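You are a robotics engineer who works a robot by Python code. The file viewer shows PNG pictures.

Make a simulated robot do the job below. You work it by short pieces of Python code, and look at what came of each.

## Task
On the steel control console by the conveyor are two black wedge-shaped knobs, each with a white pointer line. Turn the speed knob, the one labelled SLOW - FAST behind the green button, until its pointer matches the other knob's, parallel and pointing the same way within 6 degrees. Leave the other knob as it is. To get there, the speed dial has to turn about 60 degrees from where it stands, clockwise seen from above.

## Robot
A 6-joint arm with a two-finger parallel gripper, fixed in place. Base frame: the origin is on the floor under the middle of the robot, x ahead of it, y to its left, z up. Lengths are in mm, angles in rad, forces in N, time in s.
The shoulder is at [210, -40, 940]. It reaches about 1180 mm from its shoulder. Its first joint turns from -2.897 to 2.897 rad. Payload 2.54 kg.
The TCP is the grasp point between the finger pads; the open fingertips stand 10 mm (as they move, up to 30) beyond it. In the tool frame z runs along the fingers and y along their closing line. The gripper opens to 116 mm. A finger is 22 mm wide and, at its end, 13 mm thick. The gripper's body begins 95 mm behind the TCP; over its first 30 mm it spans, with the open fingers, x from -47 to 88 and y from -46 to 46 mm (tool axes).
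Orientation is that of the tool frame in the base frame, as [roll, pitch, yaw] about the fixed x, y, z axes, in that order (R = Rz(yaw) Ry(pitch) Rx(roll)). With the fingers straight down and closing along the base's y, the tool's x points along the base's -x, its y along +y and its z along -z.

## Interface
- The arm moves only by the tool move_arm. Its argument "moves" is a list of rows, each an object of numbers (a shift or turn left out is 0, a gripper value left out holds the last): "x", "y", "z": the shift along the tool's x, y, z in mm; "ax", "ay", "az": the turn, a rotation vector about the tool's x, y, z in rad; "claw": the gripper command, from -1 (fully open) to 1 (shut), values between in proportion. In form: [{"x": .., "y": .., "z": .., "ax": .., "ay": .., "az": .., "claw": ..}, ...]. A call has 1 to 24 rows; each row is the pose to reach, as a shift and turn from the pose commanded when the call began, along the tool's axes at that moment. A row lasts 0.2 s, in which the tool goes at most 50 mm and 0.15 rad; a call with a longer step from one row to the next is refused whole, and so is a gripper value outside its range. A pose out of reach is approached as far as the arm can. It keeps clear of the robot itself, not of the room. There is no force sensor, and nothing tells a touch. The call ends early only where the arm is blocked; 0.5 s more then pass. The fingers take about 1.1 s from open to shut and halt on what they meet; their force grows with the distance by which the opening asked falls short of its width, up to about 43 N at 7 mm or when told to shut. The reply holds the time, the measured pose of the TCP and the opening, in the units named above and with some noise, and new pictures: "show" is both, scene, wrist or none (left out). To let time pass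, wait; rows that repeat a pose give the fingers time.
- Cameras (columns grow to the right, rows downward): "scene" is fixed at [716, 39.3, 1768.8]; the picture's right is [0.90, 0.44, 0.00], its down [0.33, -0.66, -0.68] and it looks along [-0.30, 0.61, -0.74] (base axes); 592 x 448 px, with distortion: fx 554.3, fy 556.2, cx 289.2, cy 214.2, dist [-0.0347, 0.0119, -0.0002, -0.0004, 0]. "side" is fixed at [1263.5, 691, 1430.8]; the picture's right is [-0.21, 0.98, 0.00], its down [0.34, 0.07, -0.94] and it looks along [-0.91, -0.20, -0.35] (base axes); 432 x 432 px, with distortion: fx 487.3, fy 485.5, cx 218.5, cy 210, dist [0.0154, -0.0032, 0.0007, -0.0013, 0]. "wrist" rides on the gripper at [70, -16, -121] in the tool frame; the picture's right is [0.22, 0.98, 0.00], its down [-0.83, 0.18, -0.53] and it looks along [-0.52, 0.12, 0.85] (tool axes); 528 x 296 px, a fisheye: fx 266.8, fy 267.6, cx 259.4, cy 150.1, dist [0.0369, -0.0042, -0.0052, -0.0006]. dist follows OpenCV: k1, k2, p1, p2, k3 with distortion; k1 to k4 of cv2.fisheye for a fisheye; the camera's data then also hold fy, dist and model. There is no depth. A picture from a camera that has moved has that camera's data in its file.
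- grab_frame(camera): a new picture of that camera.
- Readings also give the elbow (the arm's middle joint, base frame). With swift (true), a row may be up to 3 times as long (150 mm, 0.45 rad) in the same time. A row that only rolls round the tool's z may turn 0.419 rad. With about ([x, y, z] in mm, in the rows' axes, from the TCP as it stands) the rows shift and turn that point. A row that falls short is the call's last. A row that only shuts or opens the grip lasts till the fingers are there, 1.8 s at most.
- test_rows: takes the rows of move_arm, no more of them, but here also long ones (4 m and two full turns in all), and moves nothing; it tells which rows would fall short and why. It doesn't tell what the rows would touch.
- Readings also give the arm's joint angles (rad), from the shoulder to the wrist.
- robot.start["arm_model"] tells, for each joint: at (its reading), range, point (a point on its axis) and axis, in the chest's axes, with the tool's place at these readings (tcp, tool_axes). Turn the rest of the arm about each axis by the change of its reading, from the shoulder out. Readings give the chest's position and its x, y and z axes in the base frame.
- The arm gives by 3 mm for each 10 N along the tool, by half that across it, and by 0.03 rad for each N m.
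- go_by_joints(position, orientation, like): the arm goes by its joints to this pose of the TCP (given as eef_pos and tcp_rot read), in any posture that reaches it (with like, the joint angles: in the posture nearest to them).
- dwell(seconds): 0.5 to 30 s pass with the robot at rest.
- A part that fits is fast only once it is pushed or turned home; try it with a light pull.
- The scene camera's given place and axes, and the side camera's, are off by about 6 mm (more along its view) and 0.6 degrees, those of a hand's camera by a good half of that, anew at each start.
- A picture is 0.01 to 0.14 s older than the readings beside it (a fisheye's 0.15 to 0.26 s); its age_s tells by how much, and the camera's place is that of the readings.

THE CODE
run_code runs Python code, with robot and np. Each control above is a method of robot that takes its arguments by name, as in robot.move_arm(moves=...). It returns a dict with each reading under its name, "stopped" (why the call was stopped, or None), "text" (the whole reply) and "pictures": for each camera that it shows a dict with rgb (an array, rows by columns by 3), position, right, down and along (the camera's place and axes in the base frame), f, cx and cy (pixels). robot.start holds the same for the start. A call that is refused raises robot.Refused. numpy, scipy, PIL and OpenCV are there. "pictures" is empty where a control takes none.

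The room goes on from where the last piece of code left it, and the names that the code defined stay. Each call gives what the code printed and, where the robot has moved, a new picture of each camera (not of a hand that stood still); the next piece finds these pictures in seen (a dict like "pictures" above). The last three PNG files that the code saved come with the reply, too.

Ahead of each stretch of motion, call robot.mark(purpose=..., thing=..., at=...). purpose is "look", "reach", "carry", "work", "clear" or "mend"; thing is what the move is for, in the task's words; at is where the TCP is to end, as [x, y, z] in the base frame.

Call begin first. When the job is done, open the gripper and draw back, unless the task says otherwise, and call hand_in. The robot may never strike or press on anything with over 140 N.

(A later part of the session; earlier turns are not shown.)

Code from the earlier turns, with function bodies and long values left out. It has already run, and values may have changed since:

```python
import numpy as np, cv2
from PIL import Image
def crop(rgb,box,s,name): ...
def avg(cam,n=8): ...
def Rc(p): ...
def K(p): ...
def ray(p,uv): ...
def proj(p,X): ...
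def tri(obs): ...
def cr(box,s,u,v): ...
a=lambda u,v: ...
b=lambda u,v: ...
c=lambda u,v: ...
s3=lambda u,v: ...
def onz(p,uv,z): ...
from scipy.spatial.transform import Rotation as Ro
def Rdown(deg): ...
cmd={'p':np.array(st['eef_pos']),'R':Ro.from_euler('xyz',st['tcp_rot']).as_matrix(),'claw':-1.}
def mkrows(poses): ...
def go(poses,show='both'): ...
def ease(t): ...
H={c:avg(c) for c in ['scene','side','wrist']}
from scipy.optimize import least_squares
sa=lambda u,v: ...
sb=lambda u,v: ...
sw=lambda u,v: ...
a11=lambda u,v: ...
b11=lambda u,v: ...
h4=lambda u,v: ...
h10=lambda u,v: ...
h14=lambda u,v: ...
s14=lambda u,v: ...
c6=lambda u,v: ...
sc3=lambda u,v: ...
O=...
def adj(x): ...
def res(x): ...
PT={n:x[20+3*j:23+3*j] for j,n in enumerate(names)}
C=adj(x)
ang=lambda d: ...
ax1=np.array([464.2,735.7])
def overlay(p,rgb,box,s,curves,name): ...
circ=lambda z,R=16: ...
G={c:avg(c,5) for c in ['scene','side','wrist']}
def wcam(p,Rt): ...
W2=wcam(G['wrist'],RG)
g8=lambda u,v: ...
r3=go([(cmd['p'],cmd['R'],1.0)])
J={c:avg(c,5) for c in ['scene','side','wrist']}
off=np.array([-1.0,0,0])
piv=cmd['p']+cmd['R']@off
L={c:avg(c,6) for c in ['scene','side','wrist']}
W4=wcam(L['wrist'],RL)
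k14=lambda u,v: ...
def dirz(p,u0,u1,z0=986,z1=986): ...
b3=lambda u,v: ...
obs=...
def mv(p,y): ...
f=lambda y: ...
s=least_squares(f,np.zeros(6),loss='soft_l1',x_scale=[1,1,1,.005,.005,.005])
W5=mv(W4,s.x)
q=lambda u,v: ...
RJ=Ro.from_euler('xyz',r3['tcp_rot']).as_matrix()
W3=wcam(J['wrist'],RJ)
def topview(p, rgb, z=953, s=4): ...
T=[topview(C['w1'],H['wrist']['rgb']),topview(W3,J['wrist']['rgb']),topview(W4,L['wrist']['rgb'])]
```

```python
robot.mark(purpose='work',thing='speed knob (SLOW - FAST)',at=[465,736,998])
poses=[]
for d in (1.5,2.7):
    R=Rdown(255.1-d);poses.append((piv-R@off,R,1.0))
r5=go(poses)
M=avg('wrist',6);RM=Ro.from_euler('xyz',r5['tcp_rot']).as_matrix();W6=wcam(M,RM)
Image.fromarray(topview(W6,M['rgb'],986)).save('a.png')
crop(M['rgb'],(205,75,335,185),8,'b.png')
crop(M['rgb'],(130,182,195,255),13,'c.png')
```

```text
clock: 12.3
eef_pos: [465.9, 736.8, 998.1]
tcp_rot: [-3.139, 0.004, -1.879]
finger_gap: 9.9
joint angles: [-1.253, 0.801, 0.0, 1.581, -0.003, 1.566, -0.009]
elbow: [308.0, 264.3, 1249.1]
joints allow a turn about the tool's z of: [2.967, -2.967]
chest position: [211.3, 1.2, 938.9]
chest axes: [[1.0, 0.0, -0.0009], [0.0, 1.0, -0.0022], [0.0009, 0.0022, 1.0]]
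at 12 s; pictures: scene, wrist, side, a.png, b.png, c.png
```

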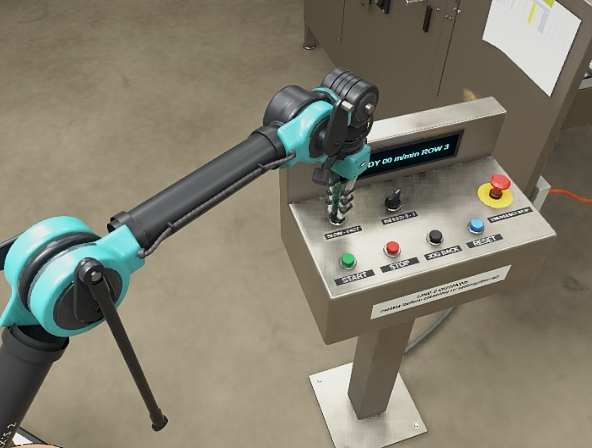

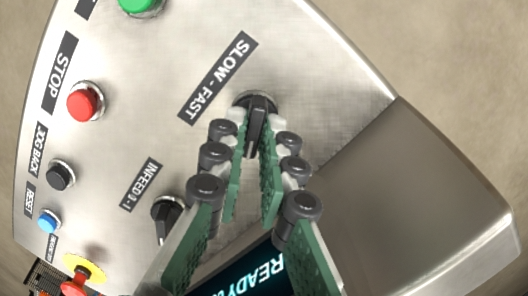

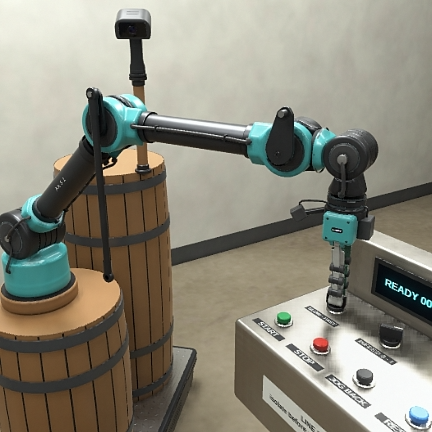

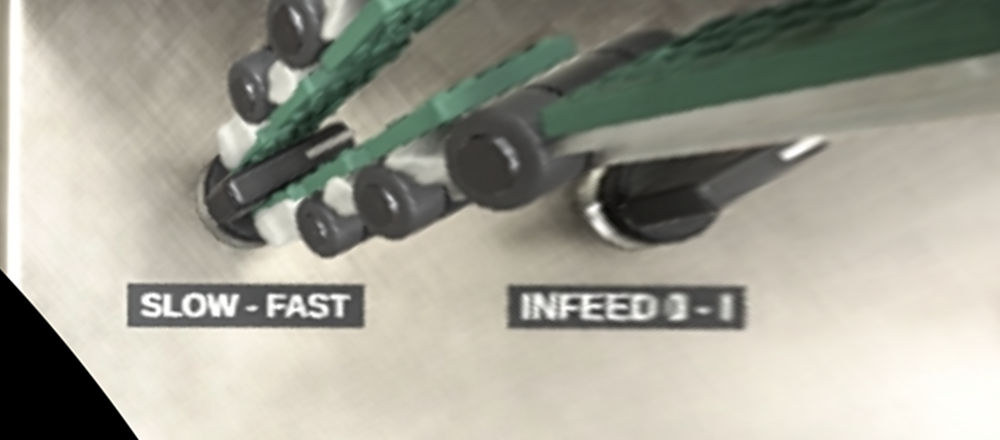

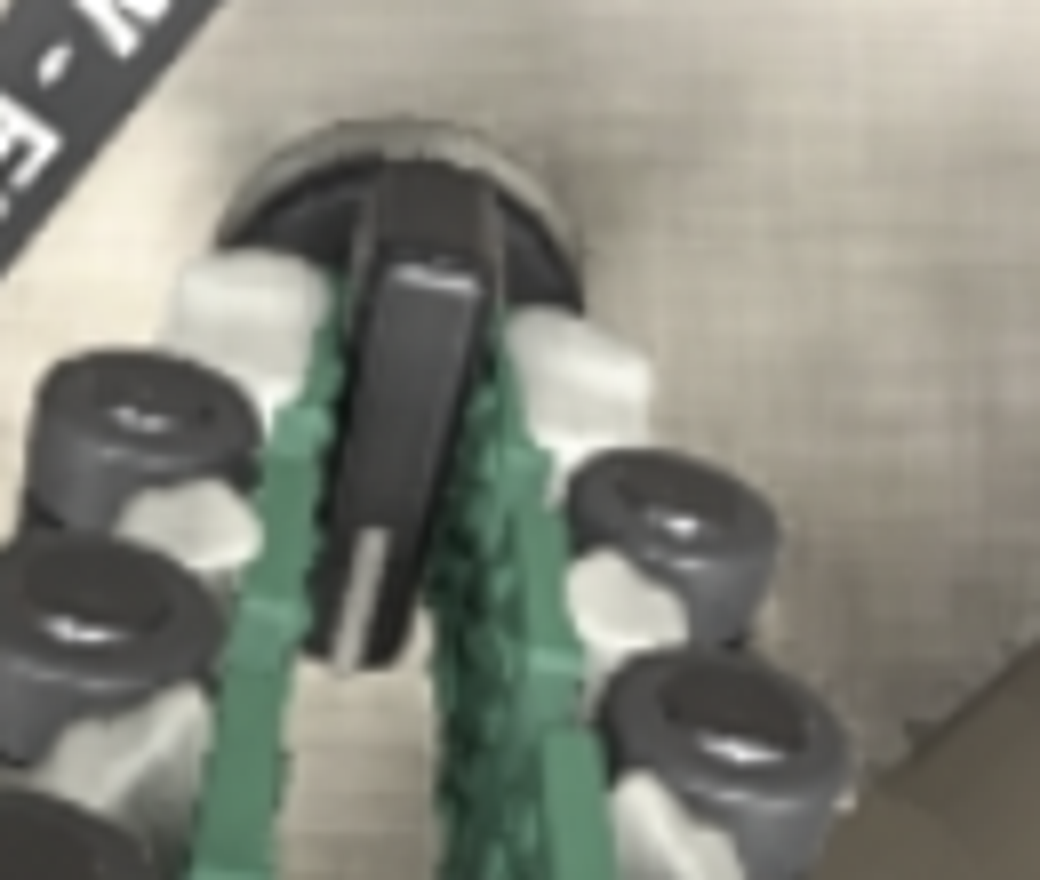

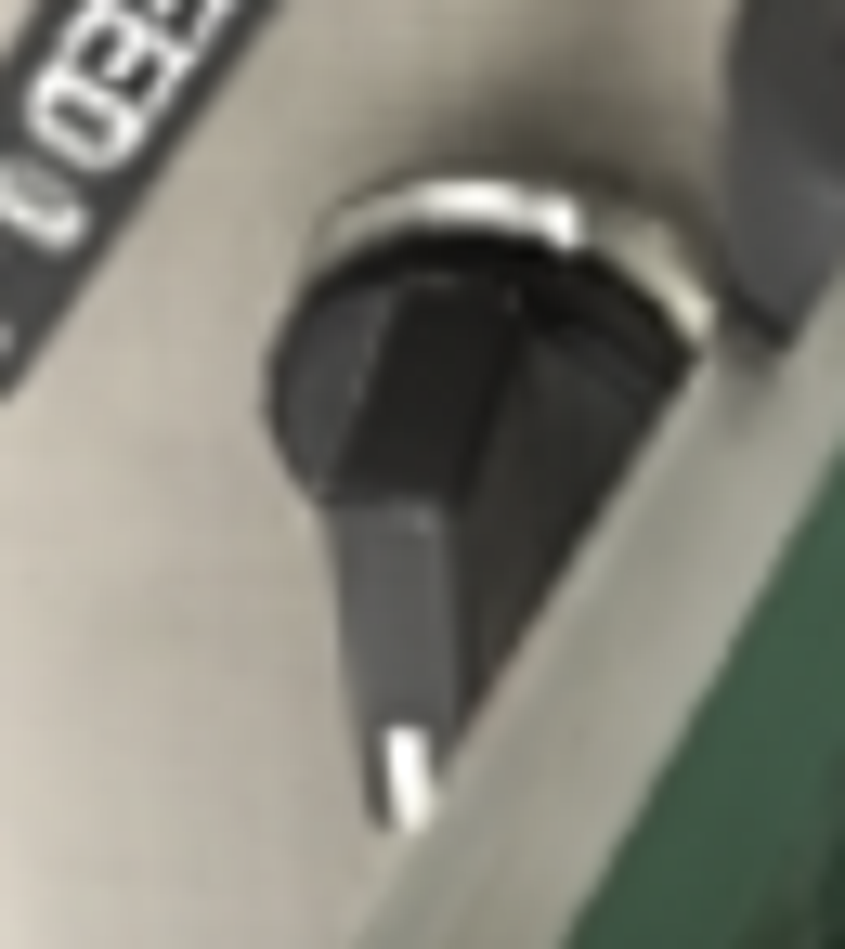

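```python
pa=cmd['p'].copy();R=cmd['R'];pb=pa+np.array([30,-40,150.]);pm=pa+np.array([0,0,110.])
robot.mark(purpose='clear',thing='speed knob (SLOW - FAST)',at=pb.round().tolist())
poses=[(pa,R,0.4)]
N=10
for i in range(1,N+1):
    s=ease(i/N);p=(1-s)**2*pa+2*s*(1-s)*pm+s*s*pb
    cl=0.4 if i<=5 else 0.4-1.4*(i-5)/5
    poses.append((p,R,cl))
r6=go(poses)
E={c:avg(c,8) for c in ['scene','side','wrist']}
RE=Ro.from_euler('xyz',r6['tcp_rot']).as_matrix();W7=wcam(E['wrist'],RE)
Image.fromarray(np.vstack([topview(W7,E['wrist']['rgb'],986),topview(C['sc'],E['scene']['rgb'],986),topview(C['si'],E['side']['rgb'],986)])).save('a.png')
crop(E['scene']['rgb'],(320,180,415,240),11,'b.png')
crop(E['side']['rgb'],(315,280,415,360),11,'c.png')
```

```text
clock: 15.7
eef_pos: [495.4, 696.0, 1145.7]
tcp_rot: [3.141, -0.005, -1.879]
finger_gap: 115.5
joint angles: [-1.201, 0.799, 0.0, 1.197, 0.0, 1.573, -0.061]
elbow: [327.5, 255.8, 1249.9]
joints allow a turn about the tool's z of: [2.967, -2.793]
chest position: [211.1, 0.9, 939.0]
chest axes: [[1.0, 0.0, -0.0007], [0.0, 1.0, -0.0019], [0.0007, 0.0019, 1.0]]
at 16 s; pictures: scene, wrist, side, a.png, b.png, c.png
```

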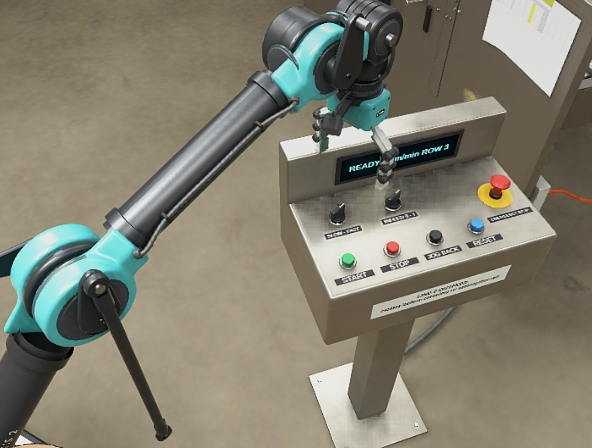

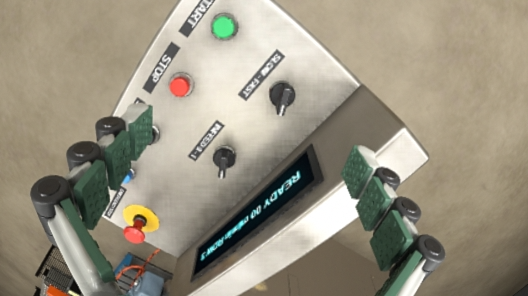

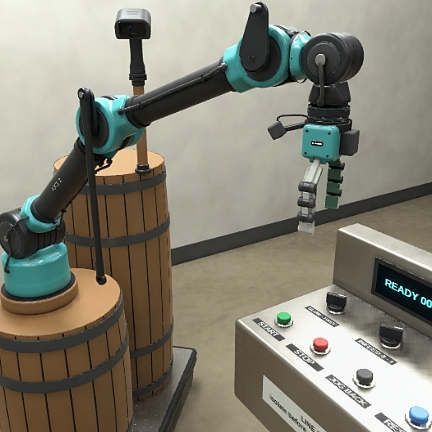

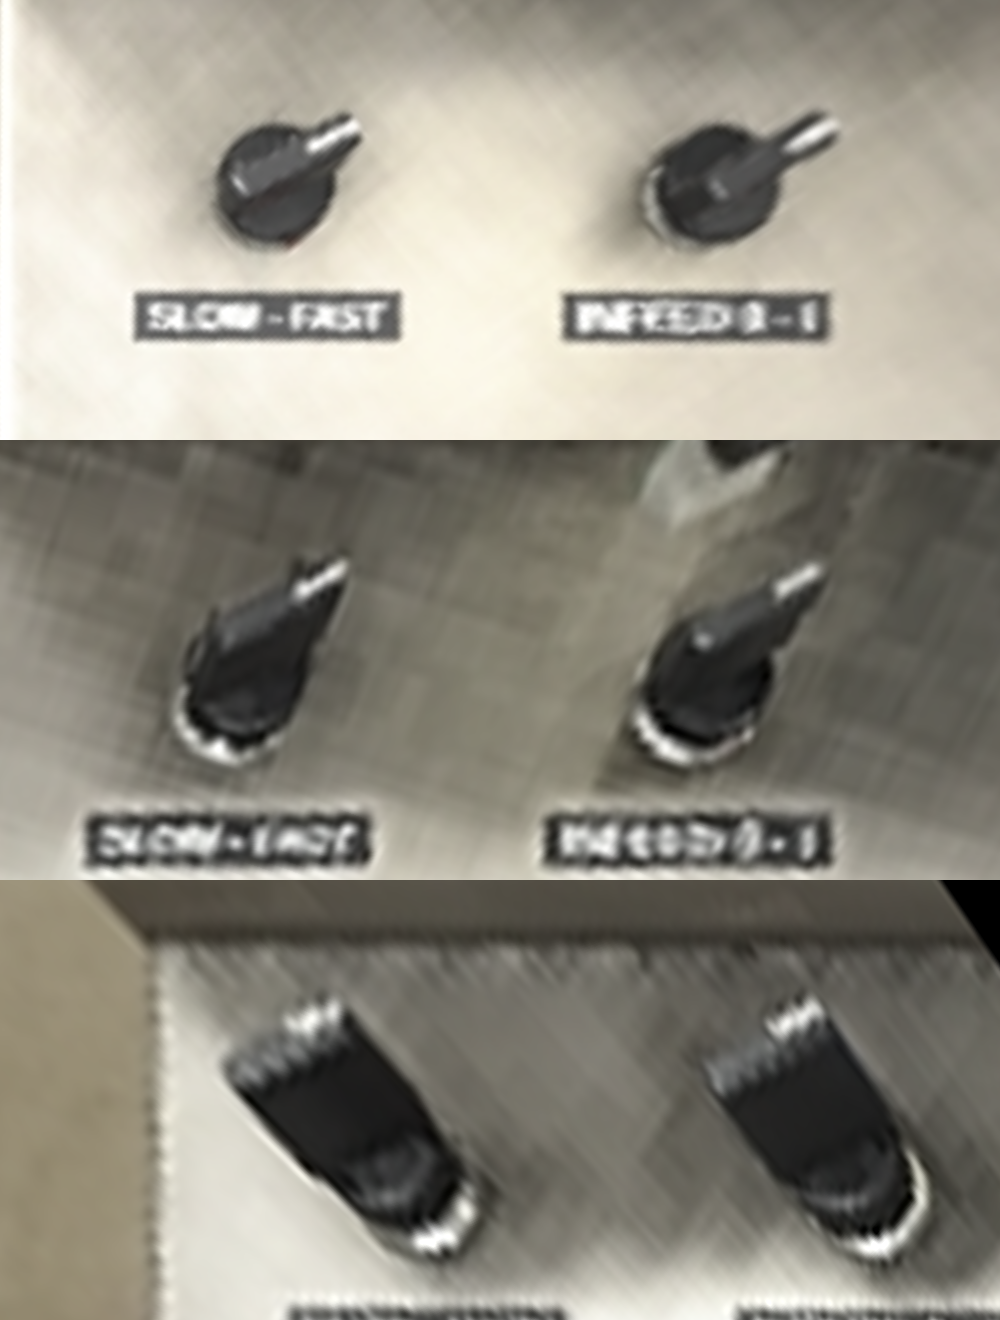

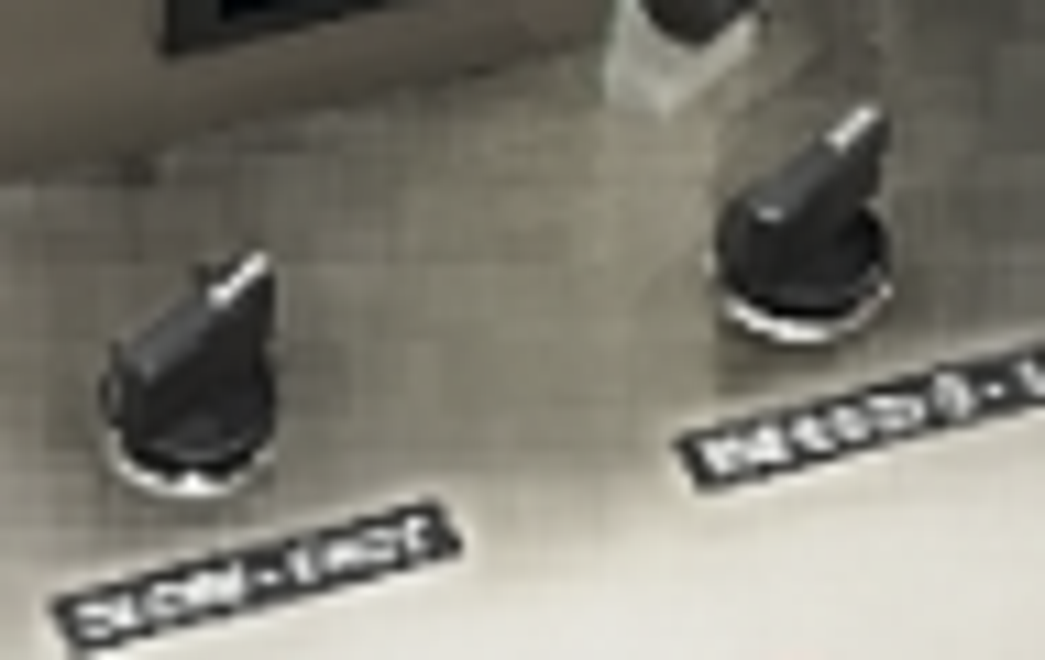

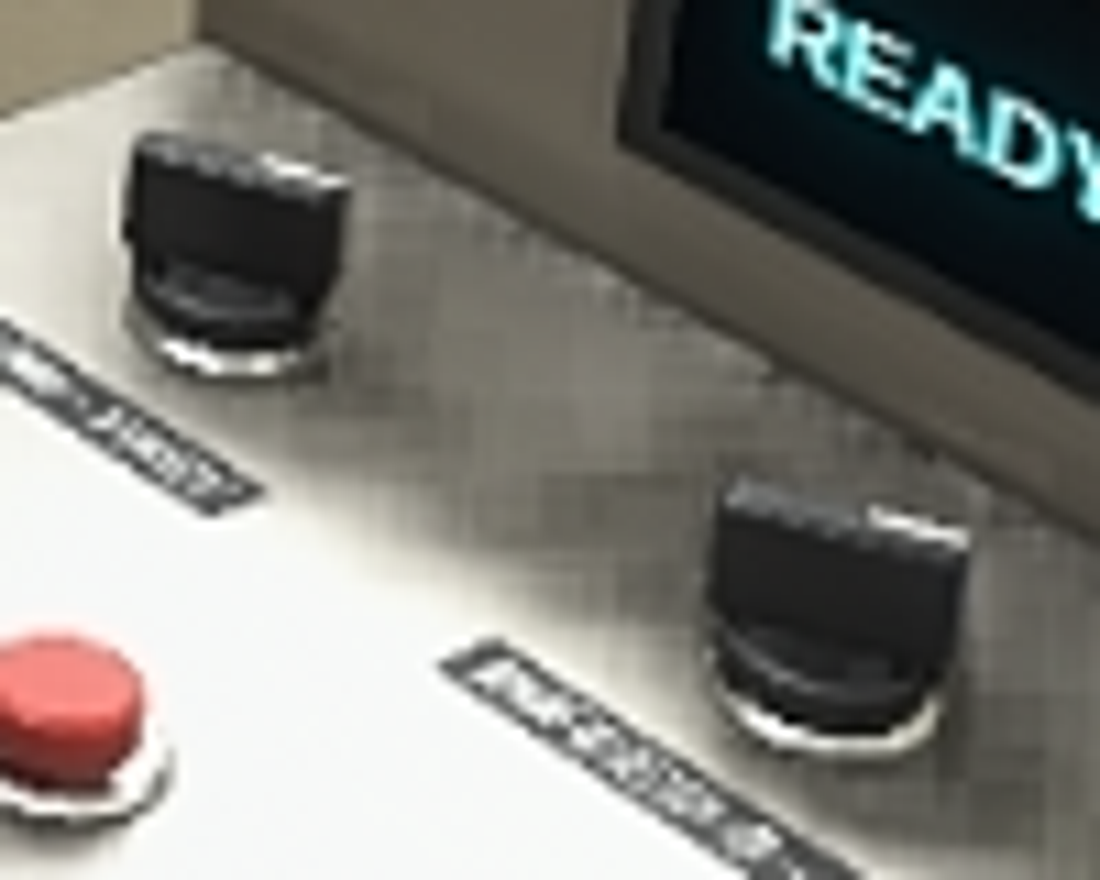

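Request:
hand_in()

```text
Handed in.
```

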